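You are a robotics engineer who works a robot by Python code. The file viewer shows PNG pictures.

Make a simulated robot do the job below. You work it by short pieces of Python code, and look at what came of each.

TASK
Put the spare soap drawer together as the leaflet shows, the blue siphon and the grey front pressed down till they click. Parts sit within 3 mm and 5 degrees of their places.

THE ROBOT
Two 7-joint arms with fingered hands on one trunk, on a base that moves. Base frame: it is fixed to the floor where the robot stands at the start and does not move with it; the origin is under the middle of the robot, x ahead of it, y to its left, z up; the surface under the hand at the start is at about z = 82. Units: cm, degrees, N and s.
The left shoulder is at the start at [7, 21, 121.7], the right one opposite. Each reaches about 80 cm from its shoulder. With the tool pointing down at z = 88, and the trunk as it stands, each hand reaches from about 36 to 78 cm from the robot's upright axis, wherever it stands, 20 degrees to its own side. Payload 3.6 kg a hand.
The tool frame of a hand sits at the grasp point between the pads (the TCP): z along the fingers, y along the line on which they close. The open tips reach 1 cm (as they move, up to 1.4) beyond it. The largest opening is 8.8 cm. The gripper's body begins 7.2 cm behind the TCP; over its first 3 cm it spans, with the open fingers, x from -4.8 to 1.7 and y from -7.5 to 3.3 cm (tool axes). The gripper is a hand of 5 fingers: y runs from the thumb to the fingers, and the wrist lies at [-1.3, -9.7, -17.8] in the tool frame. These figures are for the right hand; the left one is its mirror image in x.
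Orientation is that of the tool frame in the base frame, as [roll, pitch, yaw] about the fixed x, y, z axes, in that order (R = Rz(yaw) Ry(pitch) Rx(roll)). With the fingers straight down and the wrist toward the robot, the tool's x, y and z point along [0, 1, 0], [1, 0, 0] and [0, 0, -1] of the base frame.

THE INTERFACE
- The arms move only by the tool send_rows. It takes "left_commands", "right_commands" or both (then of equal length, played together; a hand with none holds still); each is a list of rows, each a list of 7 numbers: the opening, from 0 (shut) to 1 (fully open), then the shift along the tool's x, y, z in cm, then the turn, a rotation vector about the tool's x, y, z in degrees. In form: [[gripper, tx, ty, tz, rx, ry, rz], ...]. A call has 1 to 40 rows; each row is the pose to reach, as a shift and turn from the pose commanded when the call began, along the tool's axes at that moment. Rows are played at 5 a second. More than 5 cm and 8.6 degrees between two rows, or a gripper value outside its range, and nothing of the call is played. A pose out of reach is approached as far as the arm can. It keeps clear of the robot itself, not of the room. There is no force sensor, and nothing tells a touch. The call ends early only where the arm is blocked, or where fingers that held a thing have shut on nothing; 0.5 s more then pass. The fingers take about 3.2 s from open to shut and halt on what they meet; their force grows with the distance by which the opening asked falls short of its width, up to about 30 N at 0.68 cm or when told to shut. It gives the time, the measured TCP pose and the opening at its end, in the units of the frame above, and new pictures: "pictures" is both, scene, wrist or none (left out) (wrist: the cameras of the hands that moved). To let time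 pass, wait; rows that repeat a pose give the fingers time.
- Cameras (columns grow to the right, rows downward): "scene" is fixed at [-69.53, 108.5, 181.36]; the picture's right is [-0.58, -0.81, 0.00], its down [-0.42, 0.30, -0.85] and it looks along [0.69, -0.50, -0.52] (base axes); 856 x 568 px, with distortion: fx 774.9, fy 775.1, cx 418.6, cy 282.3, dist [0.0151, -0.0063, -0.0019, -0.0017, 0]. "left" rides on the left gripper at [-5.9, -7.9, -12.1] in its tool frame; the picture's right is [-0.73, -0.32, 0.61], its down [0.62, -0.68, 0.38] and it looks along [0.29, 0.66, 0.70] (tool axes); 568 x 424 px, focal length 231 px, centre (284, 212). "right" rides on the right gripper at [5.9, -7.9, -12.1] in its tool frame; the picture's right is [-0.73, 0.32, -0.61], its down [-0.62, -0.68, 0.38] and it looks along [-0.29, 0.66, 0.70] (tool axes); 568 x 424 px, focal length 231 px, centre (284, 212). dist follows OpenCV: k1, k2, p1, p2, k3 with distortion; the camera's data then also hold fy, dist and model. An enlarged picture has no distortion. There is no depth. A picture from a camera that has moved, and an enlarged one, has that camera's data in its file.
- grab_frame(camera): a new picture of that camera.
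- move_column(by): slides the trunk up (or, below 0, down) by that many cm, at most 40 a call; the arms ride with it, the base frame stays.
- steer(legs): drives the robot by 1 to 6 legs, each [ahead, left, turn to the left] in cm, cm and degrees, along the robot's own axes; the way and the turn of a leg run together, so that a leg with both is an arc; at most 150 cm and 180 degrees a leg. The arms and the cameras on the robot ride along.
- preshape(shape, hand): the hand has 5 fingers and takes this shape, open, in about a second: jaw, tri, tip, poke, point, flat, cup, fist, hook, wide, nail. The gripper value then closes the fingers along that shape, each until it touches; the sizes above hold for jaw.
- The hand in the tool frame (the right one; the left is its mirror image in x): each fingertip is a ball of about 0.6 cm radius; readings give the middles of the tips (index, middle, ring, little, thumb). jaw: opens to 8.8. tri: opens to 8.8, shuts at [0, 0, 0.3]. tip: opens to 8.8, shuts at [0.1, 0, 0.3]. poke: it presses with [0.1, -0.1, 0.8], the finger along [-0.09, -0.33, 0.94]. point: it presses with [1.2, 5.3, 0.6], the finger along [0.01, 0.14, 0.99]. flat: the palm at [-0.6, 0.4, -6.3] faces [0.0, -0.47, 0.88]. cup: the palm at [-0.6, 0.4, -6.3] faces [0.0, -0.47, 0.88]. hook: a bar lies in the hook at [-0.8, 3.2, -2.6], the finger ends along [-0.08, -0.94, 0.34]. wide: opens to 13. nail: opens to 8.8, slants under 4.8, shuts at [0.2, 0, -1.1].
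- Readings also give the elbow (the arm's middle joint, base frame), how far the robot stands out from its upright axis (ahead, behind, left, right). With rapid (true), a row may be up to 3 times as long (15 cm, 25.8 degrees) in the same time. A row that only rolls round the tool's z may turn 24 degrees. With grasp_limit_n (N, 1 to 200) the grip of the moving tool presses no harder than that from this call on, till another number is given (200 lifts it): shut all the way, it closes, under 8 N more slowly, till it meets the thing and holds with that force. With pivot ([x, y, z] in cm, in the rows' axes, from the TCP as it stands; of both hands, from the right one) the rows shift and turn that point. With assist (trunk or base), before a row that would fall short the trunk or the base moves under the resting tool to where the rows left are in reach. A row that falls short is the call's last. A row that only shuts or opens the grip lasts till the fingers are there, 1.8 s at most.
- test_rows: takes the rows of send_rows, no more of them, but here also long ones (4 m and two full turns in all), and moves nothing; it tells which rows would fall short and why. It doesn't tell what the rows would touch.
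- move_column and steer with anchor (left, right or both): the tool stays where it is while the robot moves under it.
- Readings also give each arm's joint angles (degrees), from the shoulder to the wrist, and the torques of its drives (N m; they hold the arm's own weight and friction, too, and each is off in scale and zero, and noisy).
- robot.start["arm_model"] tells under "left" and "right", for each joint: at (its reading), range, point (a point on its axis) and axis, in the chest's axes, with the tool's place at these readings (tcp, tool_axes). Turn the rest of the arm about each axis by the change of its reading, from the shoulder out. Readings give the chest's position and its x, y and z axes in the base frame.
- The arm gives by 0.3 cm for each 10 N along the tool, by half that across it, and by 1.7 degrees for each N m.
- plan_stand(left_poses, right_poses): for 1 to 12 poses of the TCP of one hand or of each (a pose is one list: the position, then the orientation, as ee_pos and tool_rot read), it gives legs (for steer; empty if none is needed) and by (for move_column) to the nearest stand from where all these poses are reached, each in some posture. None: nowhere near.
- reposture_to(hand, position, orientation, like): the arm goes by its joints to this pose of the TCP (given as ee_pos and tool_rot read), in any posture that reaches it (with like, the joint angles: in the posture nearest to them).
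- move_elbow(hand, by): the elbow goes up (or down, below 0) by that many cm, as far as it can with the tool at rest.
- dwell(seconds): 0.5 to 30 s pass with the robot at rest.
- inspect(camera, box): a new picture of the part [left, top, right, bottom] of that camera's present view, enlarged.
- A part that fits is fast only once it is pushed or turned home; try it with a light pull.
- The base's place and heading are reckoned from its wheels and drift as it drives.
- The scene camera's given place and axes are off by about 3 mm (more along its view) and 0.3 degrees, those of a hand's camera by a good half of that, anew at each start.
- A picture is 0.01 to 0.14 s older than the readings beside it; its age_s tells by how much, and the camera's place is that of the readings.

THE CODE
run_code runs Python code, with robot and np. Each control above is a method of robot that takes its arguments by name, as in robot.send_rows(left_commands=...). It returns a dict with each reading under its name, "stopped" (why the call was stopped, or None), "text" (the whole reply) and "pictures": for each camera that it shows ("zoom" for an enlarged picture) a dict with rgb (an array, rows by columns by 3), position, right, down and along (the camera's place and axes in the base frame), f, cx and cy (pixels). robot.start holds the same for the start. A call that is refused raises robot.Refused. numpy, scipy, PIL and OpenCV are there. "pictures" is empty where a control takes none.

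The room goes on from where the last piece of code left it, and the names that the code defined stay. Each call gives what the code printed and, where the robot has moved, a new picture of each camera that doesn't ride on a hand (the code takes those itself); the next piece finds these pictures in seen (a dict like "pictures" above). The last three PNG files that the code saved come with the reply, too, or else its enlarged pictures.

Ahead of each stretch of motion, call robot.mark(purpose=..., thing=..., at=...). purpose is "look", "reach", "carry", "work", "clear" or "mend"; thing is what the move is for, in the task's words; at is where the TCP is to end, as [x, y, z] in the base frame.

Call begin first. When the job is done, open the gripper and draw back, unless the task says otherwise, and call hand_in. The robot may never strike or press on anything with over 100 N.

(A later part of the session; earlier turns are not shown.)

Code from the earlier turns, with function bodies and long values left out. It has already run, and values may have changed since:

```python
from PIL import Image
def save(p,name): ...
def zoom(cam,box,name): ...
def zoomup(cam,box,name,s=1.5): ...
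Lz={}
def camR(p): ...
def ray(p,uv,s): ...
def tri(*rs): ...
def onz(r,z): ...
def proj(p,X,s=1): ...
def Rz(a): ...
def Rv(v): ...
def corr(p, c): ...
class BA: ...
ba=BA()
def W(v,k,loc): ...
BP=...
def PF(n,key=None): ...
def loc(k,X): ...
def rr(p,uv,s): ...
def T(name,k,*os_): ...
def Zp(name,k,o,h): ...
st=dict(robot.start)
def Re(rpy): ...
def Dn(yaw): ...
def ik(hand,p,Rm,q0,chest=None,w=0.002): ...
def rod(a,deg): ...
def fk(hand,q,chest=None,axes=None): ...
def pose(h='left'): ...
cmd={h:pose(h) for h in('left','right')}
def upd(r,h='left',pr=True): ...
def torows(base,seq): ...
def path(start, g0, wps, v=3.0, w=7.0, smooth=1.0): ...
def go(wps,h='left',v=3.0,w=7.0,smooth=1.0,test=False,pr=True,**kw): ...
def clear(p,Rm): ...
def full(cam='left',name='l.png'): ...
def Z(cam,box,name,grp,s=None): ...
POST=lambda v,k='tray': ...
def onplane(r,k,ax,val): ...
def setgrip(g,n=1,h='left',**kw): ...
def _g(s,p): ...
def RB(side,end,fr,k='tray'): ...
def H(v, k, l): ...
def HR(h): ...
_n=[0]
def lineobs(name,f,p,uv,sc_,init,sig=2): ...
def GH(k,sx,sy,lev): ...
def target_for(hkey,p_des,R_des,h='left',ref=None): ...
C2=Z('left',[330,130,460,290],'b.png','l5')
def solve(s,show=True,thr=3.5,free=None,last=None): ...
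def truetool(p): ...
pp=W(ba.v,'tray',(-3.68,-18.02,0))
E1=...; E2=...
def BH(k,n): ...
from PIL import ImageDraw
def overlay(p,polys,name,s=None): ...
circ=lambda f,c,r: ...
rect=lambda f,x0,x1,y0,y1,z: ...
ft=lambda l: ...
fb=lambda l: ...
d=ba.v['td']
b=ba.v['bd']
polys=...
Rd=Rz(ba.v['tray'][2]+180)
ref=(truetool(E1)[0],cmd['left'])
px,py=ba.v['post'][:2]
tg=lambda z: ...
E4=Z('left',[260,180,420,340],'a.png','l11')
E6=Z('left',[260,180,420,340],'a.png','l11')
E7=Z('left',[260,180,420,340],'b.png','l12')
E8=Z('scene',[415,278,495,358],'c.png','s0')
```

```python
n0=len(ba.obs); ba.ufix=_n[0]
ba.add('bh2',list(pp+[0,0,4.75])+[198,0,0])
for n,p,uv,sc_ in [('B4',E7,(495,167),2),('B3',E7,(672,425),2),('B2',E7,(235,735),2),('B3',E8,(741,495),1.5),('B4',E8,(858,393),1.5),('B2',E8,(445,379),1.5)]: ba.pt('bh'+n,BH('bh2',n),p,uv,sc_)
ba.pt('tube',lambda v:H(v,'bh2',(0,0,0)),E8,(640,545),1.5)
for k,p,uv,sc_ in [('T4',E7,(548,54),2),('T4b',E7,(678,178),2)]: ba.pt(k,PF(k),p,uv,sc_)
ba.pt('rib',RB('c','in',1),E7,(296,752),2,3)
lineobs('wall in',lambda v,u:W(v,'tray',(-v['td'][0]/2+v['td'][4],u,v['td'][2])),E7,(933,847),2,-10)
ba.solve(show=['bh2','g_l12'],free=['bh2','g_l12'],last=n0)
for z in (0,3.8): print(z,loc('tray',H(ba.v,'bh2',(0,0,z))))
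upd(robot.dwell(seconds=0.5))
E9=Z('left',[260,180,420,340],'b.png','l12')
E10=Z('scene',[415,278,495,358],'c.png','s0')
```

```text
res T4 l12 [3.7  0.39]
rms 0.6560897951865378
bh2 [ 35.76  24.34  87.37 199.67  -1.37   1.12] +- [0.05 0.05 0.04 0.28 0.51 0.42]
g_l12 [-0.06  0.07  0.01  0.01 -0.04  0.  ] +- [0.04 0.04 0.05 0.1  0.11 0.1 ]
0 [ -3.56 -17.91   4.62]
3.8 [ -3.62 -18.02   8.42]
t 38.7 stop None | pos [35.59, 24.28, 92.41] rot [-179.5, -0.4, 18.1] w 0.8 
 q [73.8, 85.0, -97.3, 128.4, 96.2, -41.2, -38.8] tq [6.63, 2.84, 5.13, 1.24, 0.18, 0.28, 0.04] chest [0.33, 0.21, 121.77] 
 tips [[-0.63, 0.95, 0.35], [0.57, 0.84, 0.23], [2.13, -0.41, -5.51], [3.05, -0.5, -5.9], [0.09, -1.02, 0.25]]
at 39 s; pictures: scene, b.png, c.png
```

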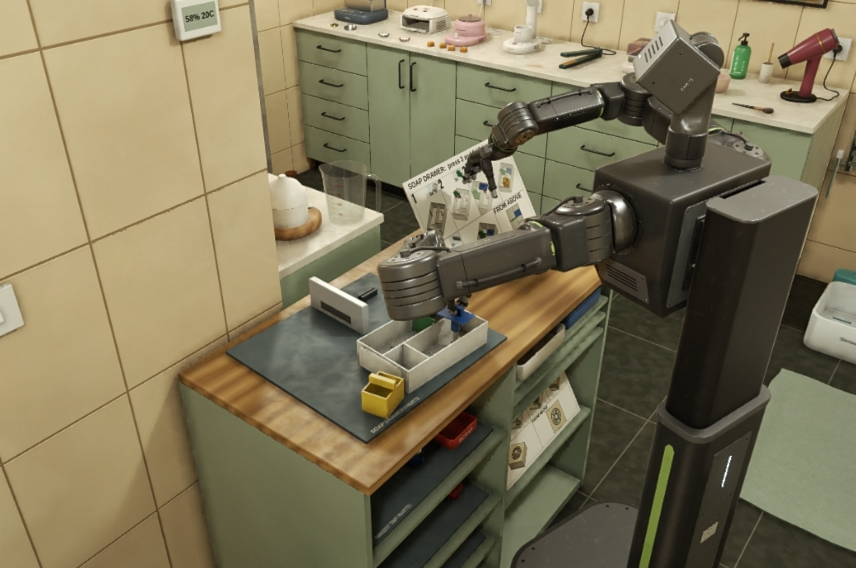

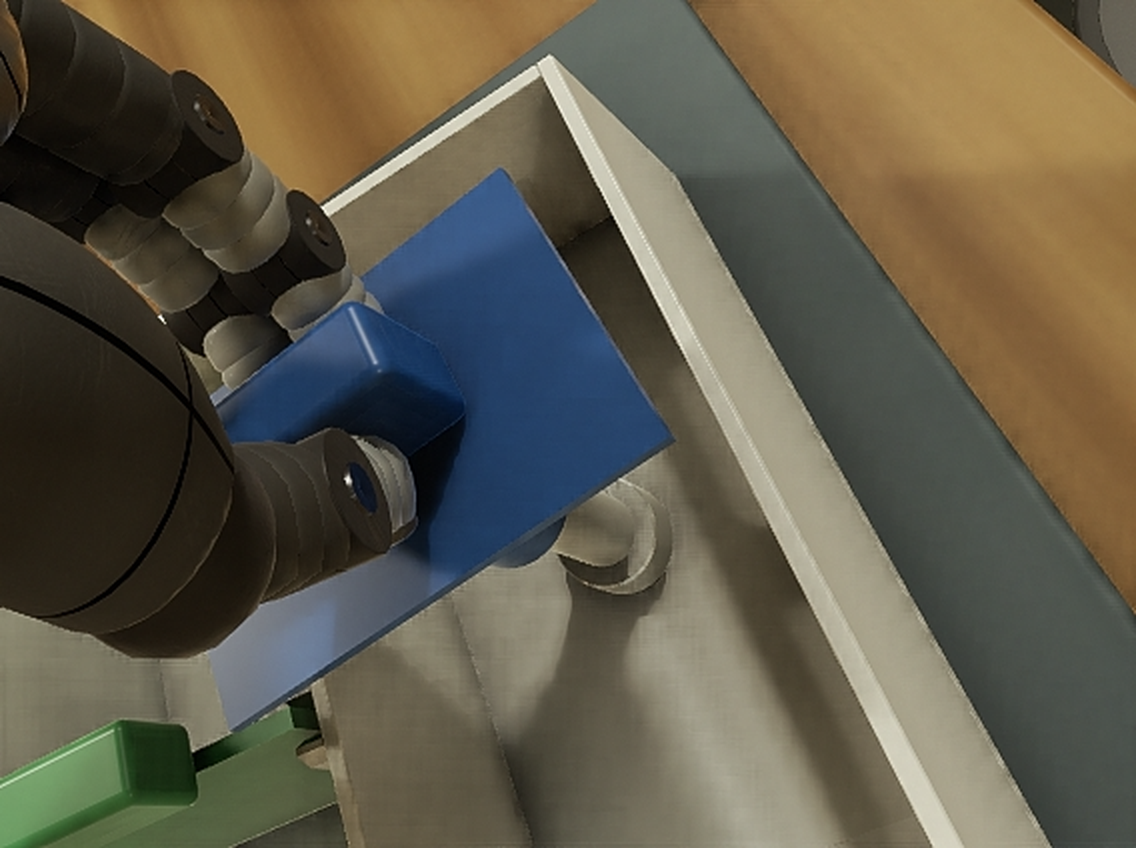

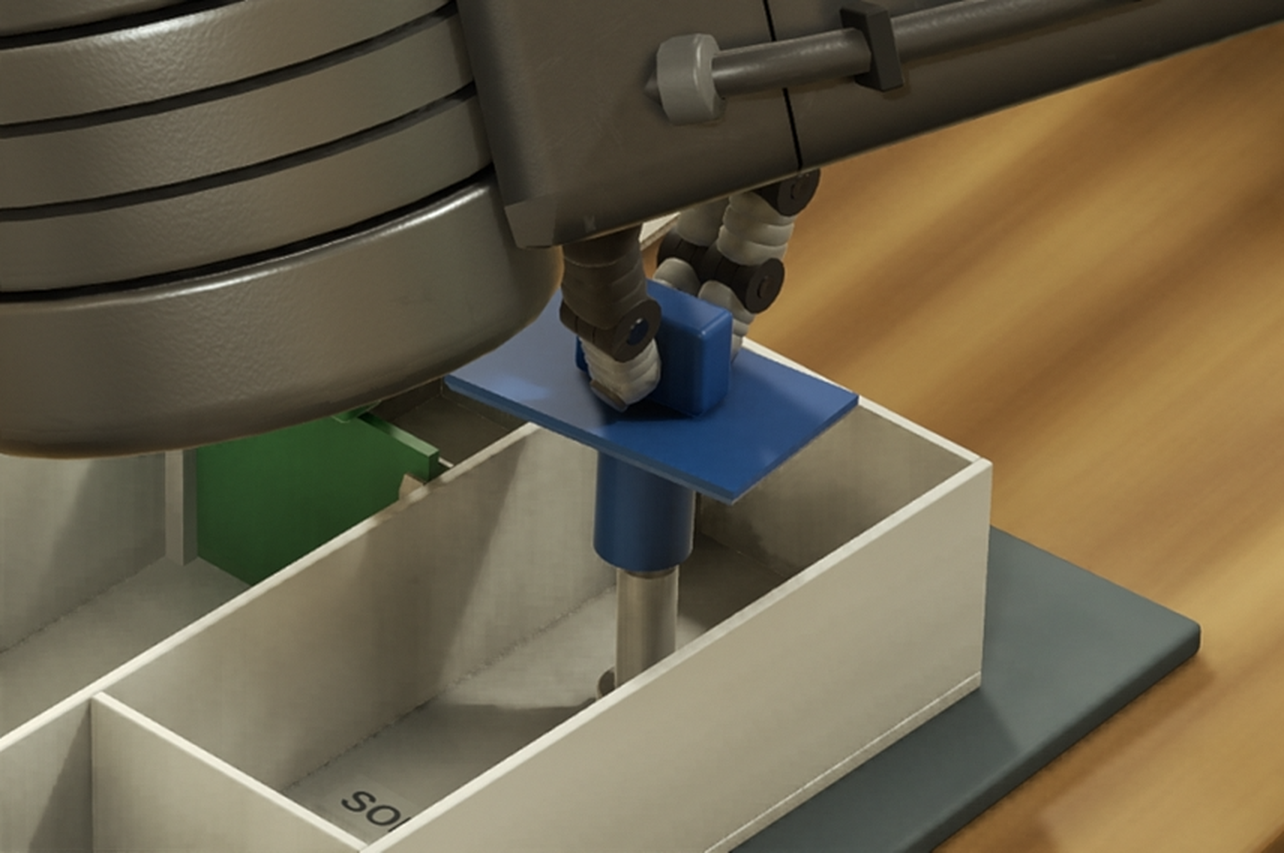

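```python
n0=len(ba.obs); ba.ufix=_n[0]
ba.add('bh3',ba.v['bh2'])
for n,p,uv,sc_ in [('B4',E9,(499,167),2),('B3',E9,(672,436),2),('B2',E9,(230,729),2),('B3',E10,(733,497),1.5),('B4',E10,(858,395),1.5),('B2',E10,(445,377),1.5)]: ba.pt('bh'+n,BH('bh3',n),p,uv,sc_)
ba.pt('tube',lambda v:H(v,'bh3',(0,0,0)),E10,(643.5,544),1.5)
ba.solve(show=['bh3'],free=['bh3'],last=n0)
for z in (0,3.8): print(z,loc('tray',H(ba.v,'bh3',(0,0,z))))
ref=(truetool(E9)[0],cmd['left'])
tg=lambda z:target_for('bh3',W(ba.v,'tray',(px,py,z)),Rd,ref=ref)
r=go([(*tg(4.55),0,0.3),(*tg(3.8),0,0.3),(*tg(2.25),0,0.5)],w=2.5,smooth=0.7,grasp_limit_n=9)
E11=Z('left',[260,160,440,340],'a.png','l13')
E12=Z('scene',[415,278,495,358],'b.png','s0')
```

```text
rms 0.37509459904107434
bh3 [ 35.78  24.26  87.36 197.79  -0.38   0.77] +- [0.05 0.04 0.03 0.26 0.51 0.41]
0 [ -3.56 -18.     4.61]
3.8 [ -3.61 -18.03   8.41]
t 41.3 stop None | pos [35.66, 24.2, 90.15] rot [-179.9, 0.0, 11.3] w 0.85 
 q [78.3, 81.7, -105.7, 123.5, 103.1, -40.6, -52.1] tq [6.5, 1.71, 4.88, 1.01, 0.12, 0.17, 0.03] chest [0.27, 0.07, 121.65] 
 tips [[-0.65, 1.02, 0.39], [0.57, 0.84, 0.23], [2.13, -0.41, -5.51], [3.05, -0.5, -5.9], [0.03, -1.06, 0.19]]
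at 41 s; pictures: scene, a.png, b.png
```

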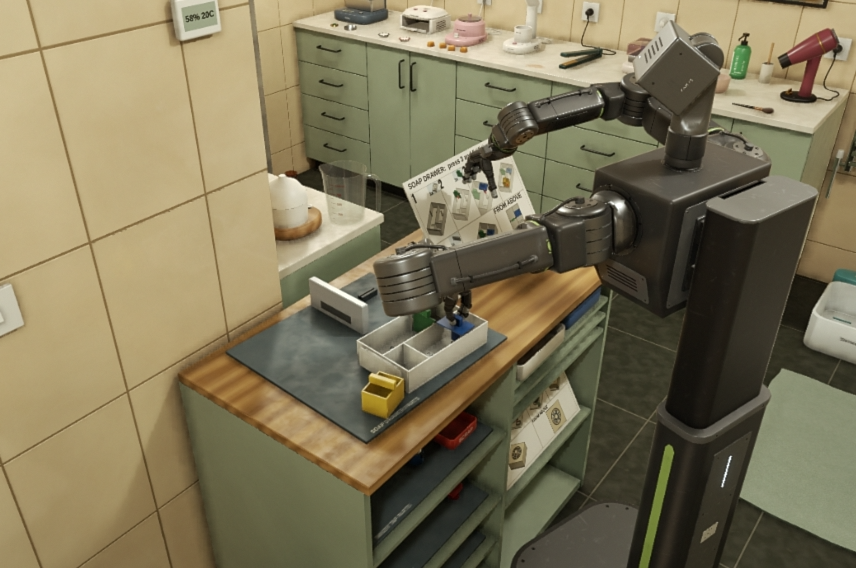

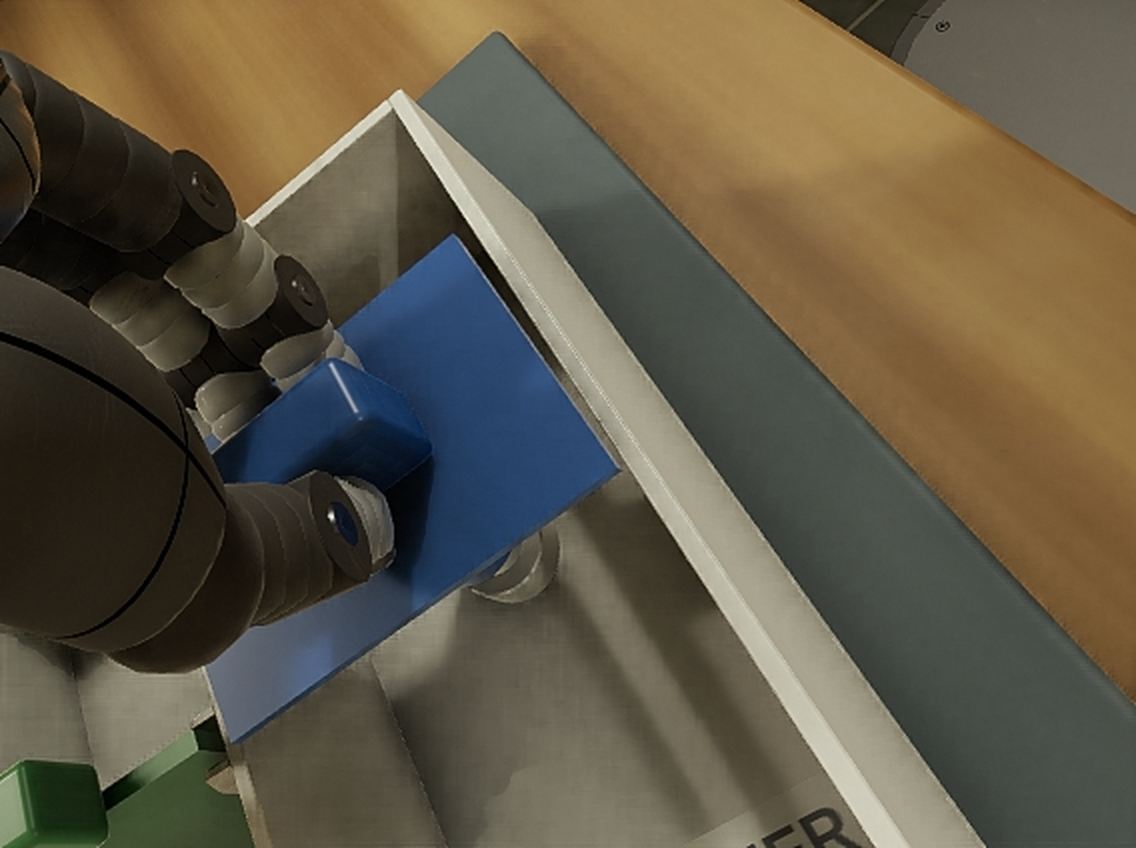

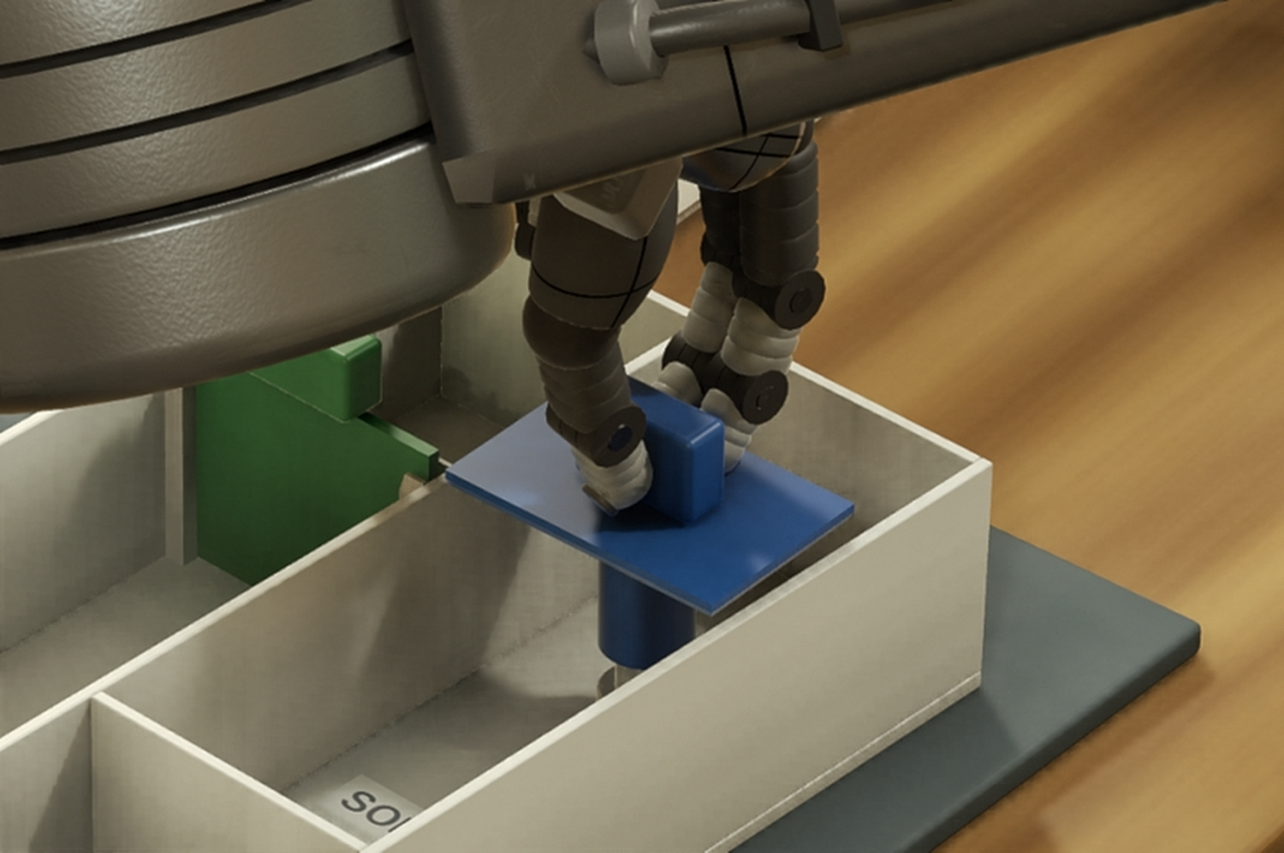

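```python
n0=len(ba.obs); ba.ufix=_n[0]
ba.add('bh4',list(pp+[0,0,2.25])+[190,0,0])
for n,p,uv,sc_ in [('B4',E11,(453,234),2),('B3',E11,(617,466),2),('B2',E11,(230,741),2),('B3',E12,(710,609),1.5),('B4',E12,(854,503),1.5),('B2',E12,(445,471),1.5)]: ba.pt('bh'+n,BH('bh4',n),p,uv,sc_)
ba.pt('tube',lambda v:H(v,'bh4',(0,0,0)),E12,(646,642),1.5)
for k,p,uv,sc_ in [('T4',E11,(399,89),2),('T4b',E11,(534,212),2)]: ba.pt(k,PF(k),p,uv,sc_)
ba.pt('rib',RB('c','in',1),E11,(206,777),2,3)
lineobs('wall in',lambda v,u:W(v,'tray',(-v['td'][0]/2+v['td'][4],u,v['td'][2])),E11,(875,847),2,-10)
ba.solve(show=['bh4','g_l13'],free=['bh4','g_l13'],last=n0)
for z in (0,3.8): print(z,loc('tray',H(ba.v,'bh4',(0,0,z))))
for n in BP: print(n,loc('tray',BH('bh4',n)(ba.v)))
polys=[circ(ft,(px,py,z),1.0) for z in (0.4,1.0)]+[circ(ft,ba.v['post'],.45)]
overlay(C2,polys,'a.png');overlay(Lz['rear'],polys,'b.png');overlay(E12,polys,'c.png')
```

```text
rms 0.4990708075982866
bh4 [ 35.73  24.17  85.   192.38   1.88   0.64] +- [0.05 0.05 0.04 0.3  0.56 0.46]
g_l13 [-0.02  0.05 -0.02 -0.02 -0.06 -0.03] +- [0.04 0.04 0.05 0.1  0.11 0.1 ]
0 [ -3.63 -18.08   2.25]
3.8 [ -3.67 -17.96   6.04]
B1 [ -0.19 -20.04   6.13]
B2 [ -0.33 -15.65   5.98]
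B3 [ -7.16 -15.87   5.9 ]
B4 [ -7.01 -20.27   6.05]
at 41 s; pictures: a.png, b.png, c.png
```

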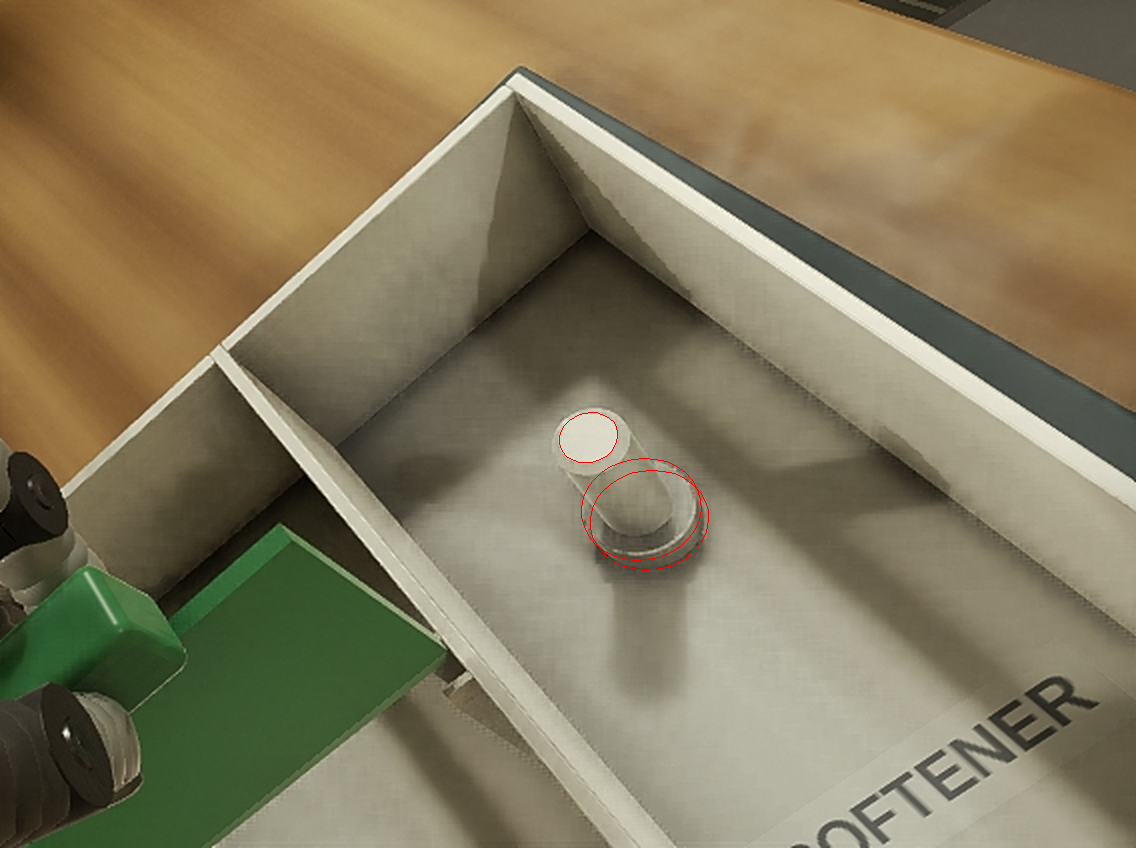

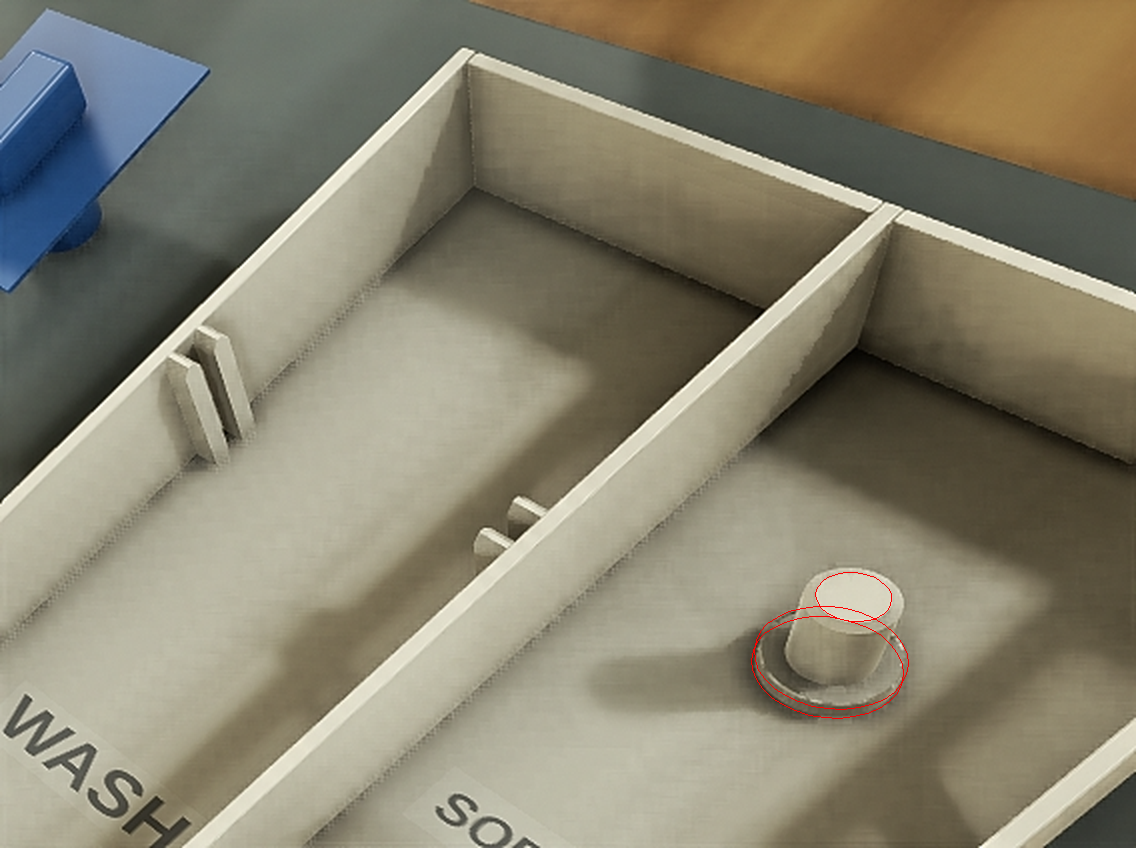

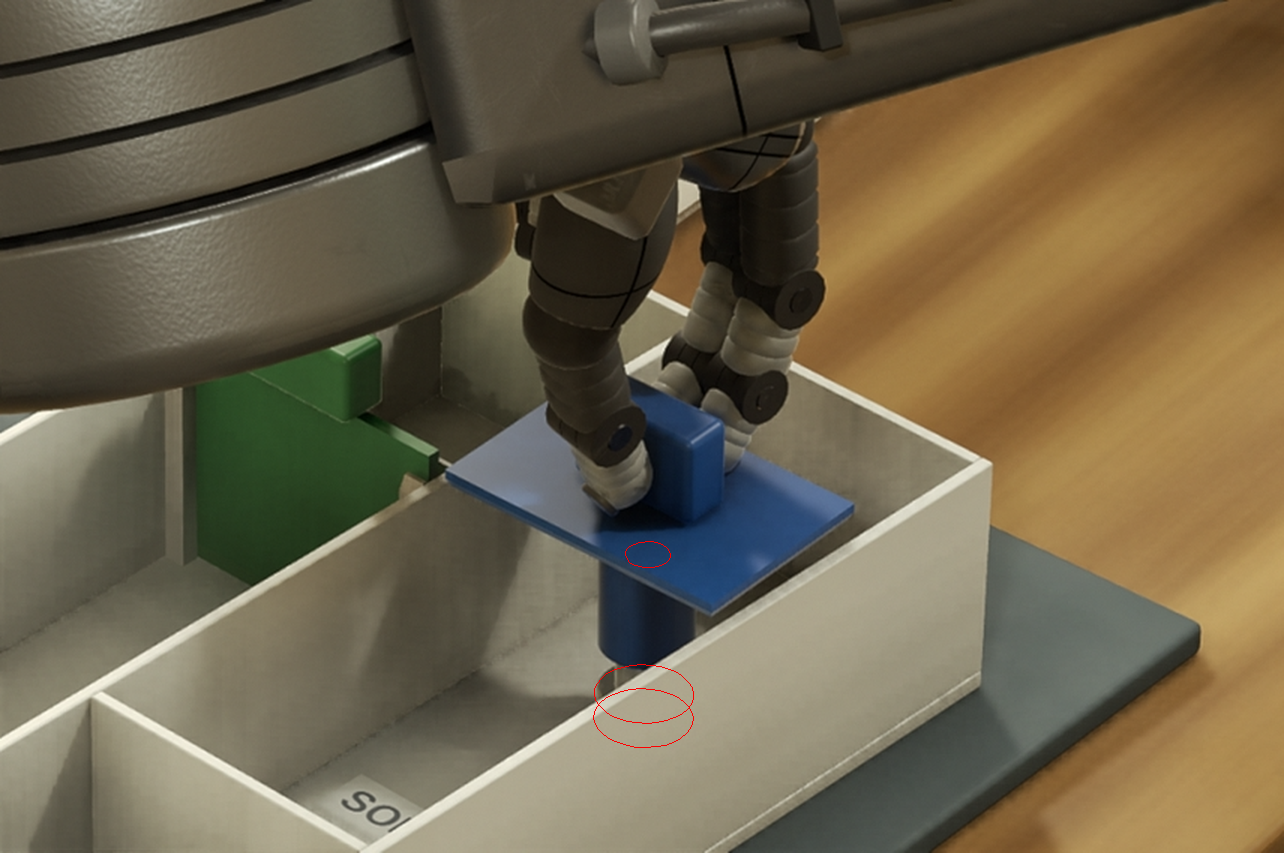

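```python
ba.v['bh4'][4:6]*=0.5; ba.v['bh4'][:3]=W(ba.v,'tray',(-3.65,-18.03,2.25))
ref=(truetool(E11)[0],cmd['left'])
tg=lambda z:target_for('bh4',W(ba.v,'tray',(px,py,z)),Rd,ref=ref)
robot.mark(purpose='work',thing='blue siphon',at=list(map(float,tg(1.1)[0])))
r=go([(*tg(2.1),0,0.3),(*tg(1.0),0,0.3)],w=1.5,smooth=0.7)
print(cmd['left'][0])
E13=Z('left',[260,160,440,340],'a.png','l14')
E14=Z('scene',[415,278,495,358],'b.png','s0')
```

```text
t 42.9 stop None | pos [35.63, 24.29, 88.84] rot [-179.0, 0.7, 9.1] w 0.84 
 q [77.2, 79.6, -105.8, 121.6, 103.4, -41.5, -53.9] tq [5.98, 1.99, 4.04, 0.58, 0.04, -0.06, -0.01] chest [0.25, 0.05, 121.65] 
 tips [[-0.65, 1.02, 0.39], [0.57, 0.84, 0.23], [2.13, -0.41, -5.51], [3.05, -0.5, -5.9], [0.03, -1.06, 0.19]]
[35.47 24.34 88.91]
at 43 s; pictures: scene, a.png, b.png
```

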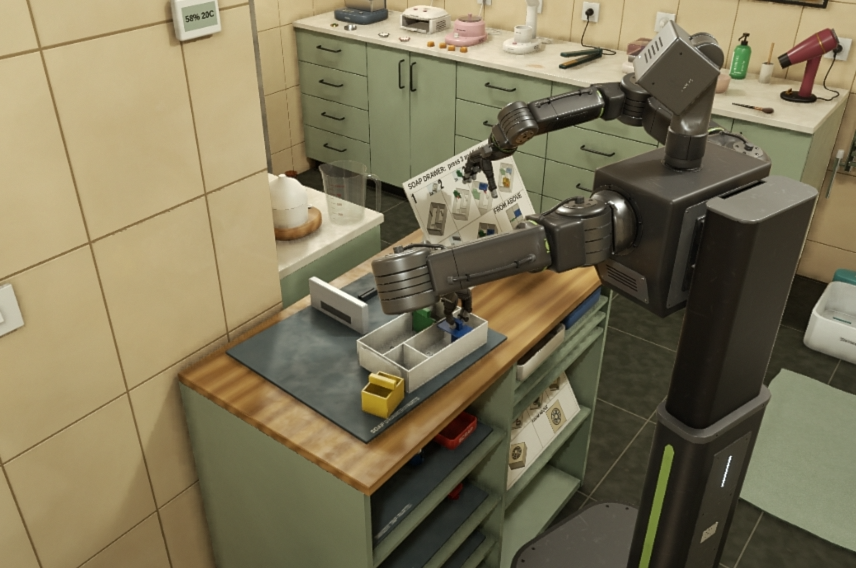

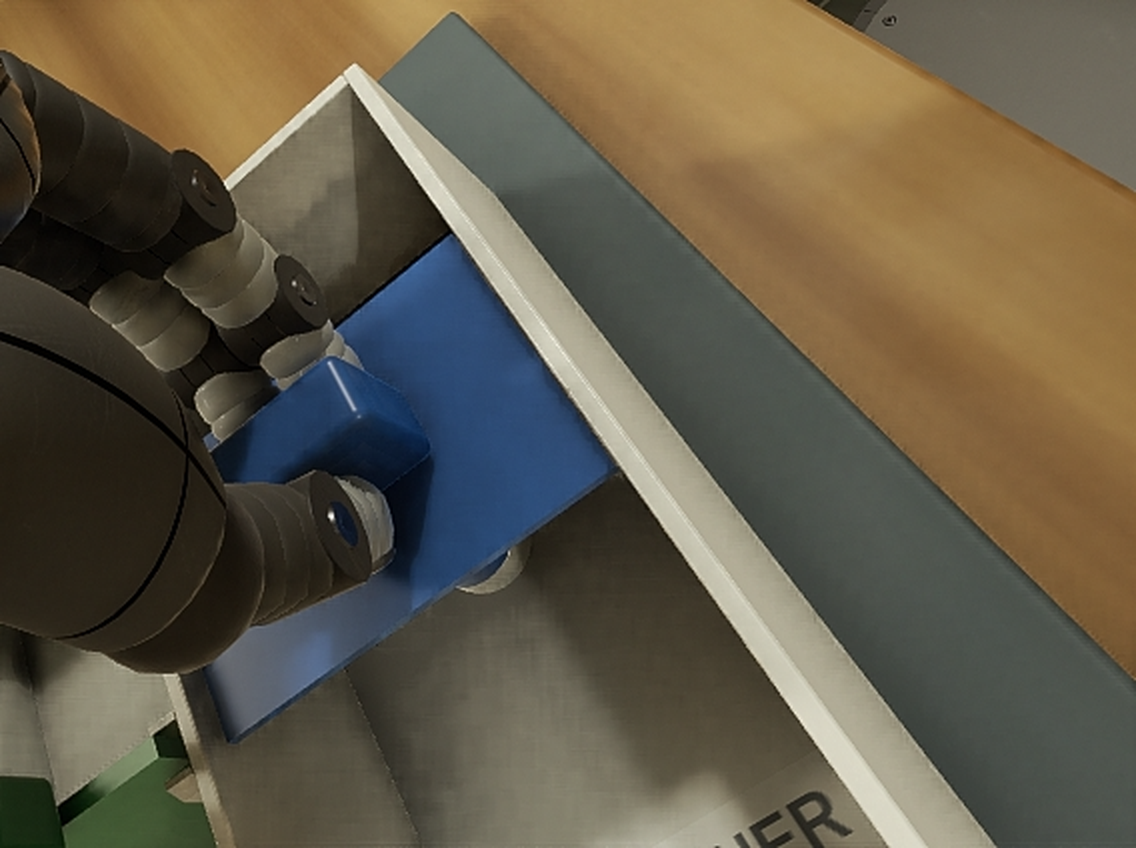

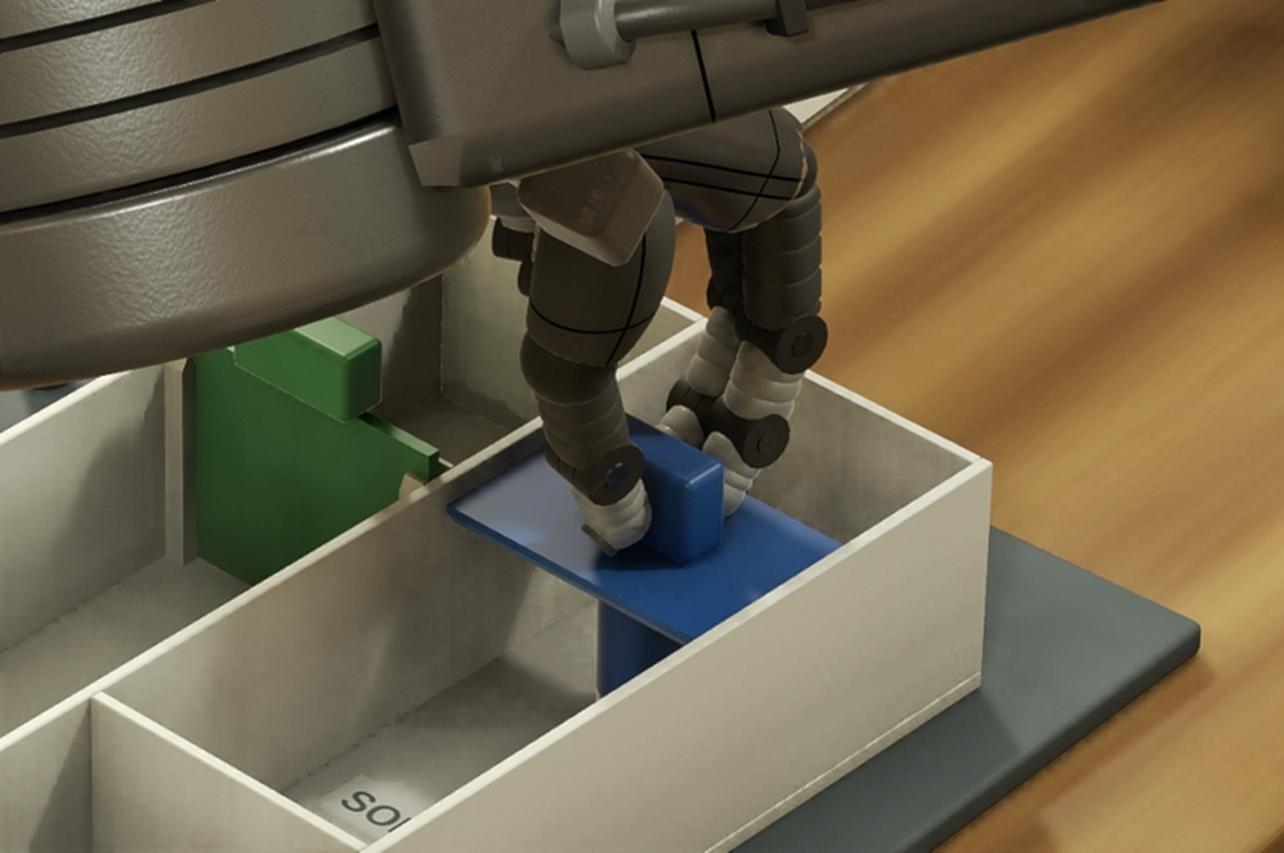

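```python
def jac(q,h='left'):
    J=np.zeros((3,7)); a=fk(h,q)[0]
    for i in range(7):
        qq=np.array(q,float); qq[i]+=0.01; J[:,i]=(fk(h,qq)[0]-a)/np.radians(0.01)/100
    return J
def force(tq0,h='left'):
    J=jac(st[h+'_joint angles'],h); dt=np.array(st[h+'_joint torques'])-tq0
    w=1/np.array([.5,.6,.3,.3,.08,.08,.04]); F=np.linalg.lstsq(J.T*w[:,None],dt*w,rcond=None)[0]; print('force by the hand',F); return F
tq0=np.array([6.5,2.2,4.88,1.01,0.12,0.17,0.03]); force(tq0)
r=go([(*tg(0.35),0,0.2)],smooth=0.5,grasp_limit_n=14)
force(tq0)
E15=Z('left',[260,160,440,340],'a.png','l15')
E16=Z('scene',[415,278,495,358],'b.png','s0')
```

```text
force by the hand [-0.48  0.35 -2.16]
t 44.2 stop None | pos [35.6, 24.19, 88.74] rot [-178.9, 0.4, 9.0] w 0.77 
 q [76.8, 79.3, -105.8, 121.1, 103.6, -41.0, -54.4] tq [1.54, 2.49, -0.05, -0.63, -0.82, -0.61, -0.12] chest [0.09, -0.06, 121.64] 
 tips [[-0.5, 0.89, 0.35], [0.57, 0.84, 0.23], [2.13, -0.41, -5.51], [3.05, -0.5, -5.9], [0.03, -1.06, 0.19]]
force by the hand [ -0.3   -0.48 -17.24]
at 44 s; pictures: scene, a.png, b.png
```

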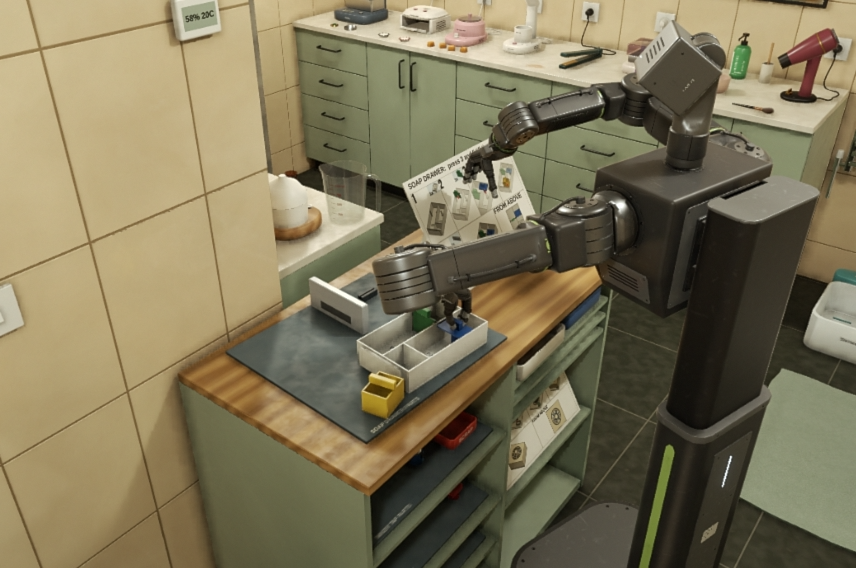

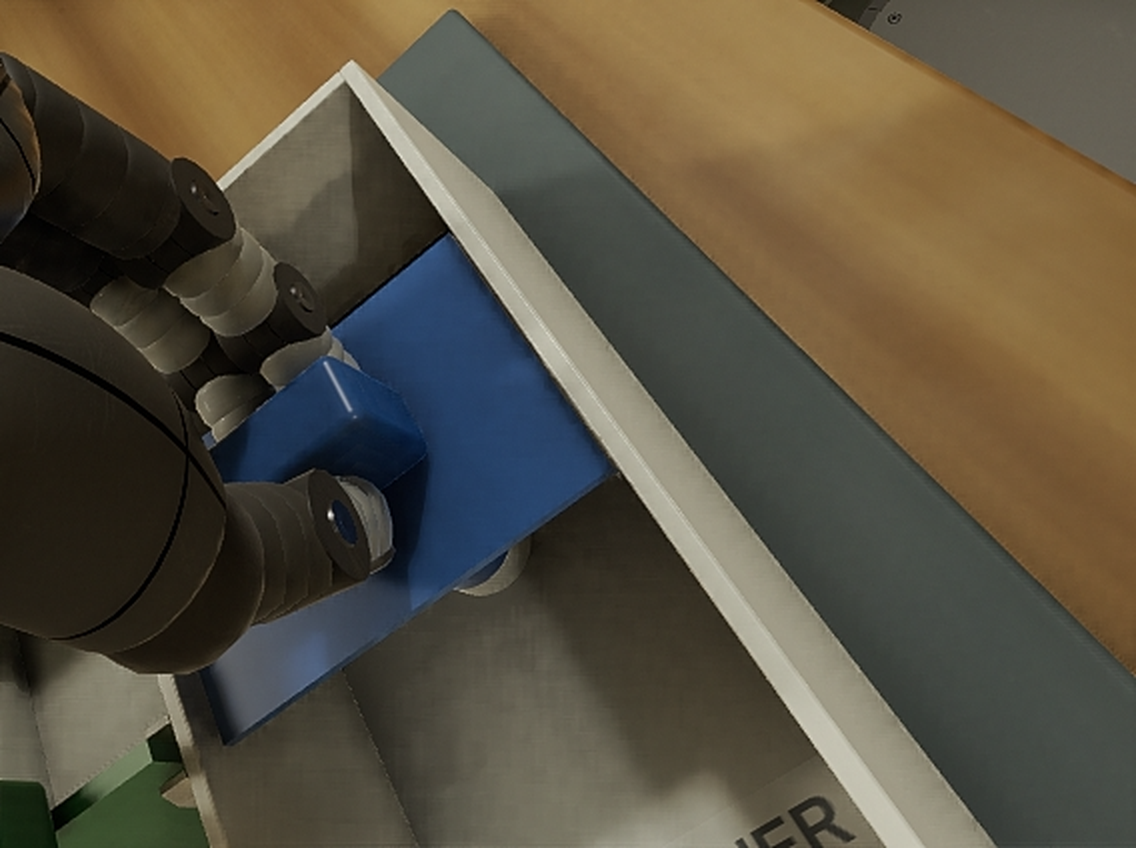

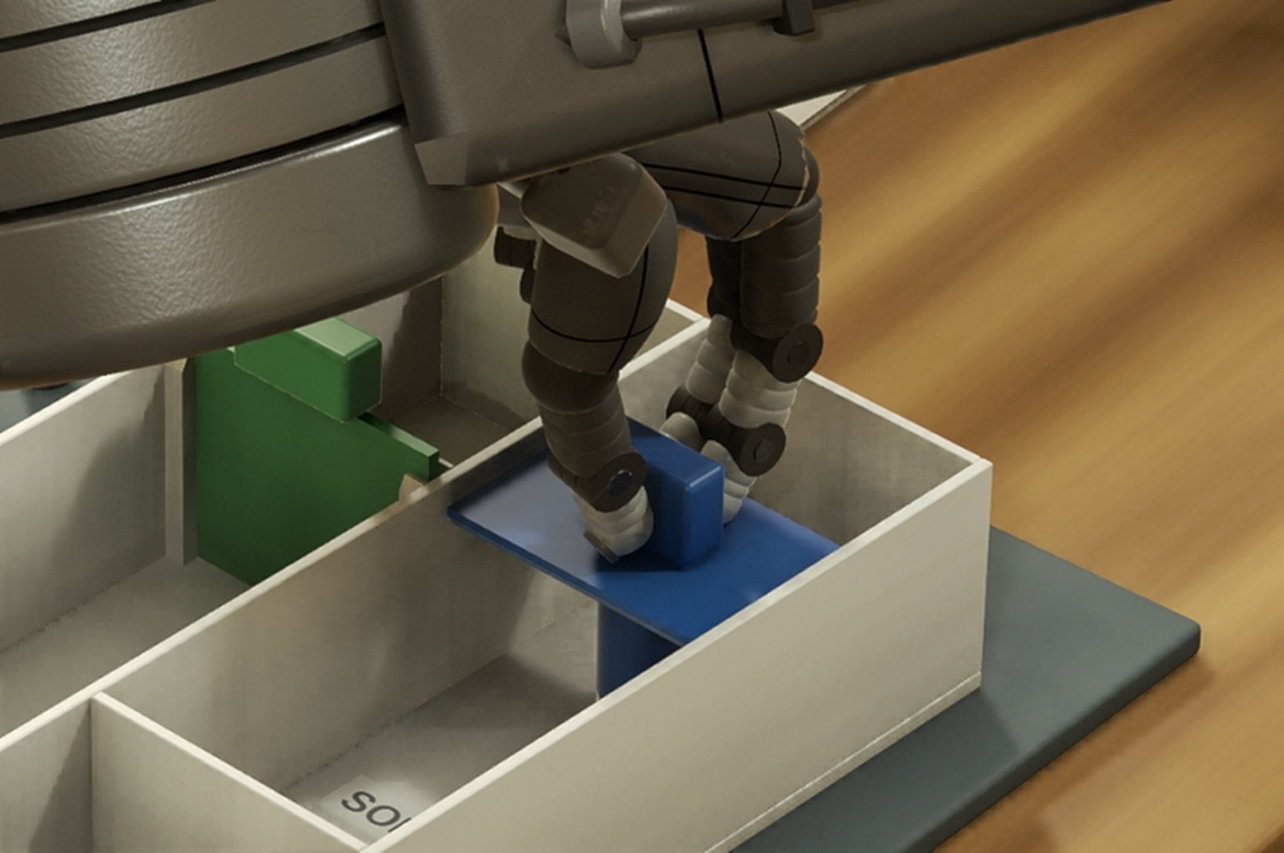

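```python
r=go([(*tg(0.05),0,0.2)],smooth=0.5); force(tq0)
E17=Z('scene',[415,278,495,358],'a.png','s0')
r=go([(*tg(1.38),0,0.35)],smooth=0.6); force(tq0)
E18=Z('scene',[415,278,495,358],'b.png','s0')
E19=Z('left',[260,160,440,340],'c.png','l16')
```

```text
t 44.9 stop None | pos [35.6, 24.17, 88.73] rot [-178.9, 0.4, 9.0] w 0.78 
 q [76.7, 79.3, -105.7, 121.0, 103.5, -41.0, -54.3] tq [0.28, 1.19, -1.18, -1.3, -1.08, -0.58, -0.07] chest [0.06, -0.08, 121.63] 
 tips [[-0.5, 0.89, 0.35], [0.57, 0.84, 0.23], [2.13, -0.41, -5.51], [3.05, -0.5, -5.9], [0.03, -1.06, 0.19]]
force by the hand [  0.58  -1.95 -22.78]
t 46.5 stop None | pos [35.48, 24.35, 89.11] rot [-178.9, 0.8, 9.0] w 0.68 
 q [76.9, 80.0, -105.3, 122.0, 103.3, -41.8, -53.7] tq [8.32, 2.55, 5.89, 1.27, 0.39, 0.2, 0.04] chest [0.23, 0.24, 121.54] 
 tips [[-0.5, 0.89, 0.35], [0.57, 0.84, 0.23], [2.13, -0.41, -5.51], [3.05, -0.5, -5.9], [0.03, -1.06, 0.19]]
force by the hand [-0.55  1.2   5.3 ]
at 46 s; pictures: scene, a.png, b.png, c.png
```

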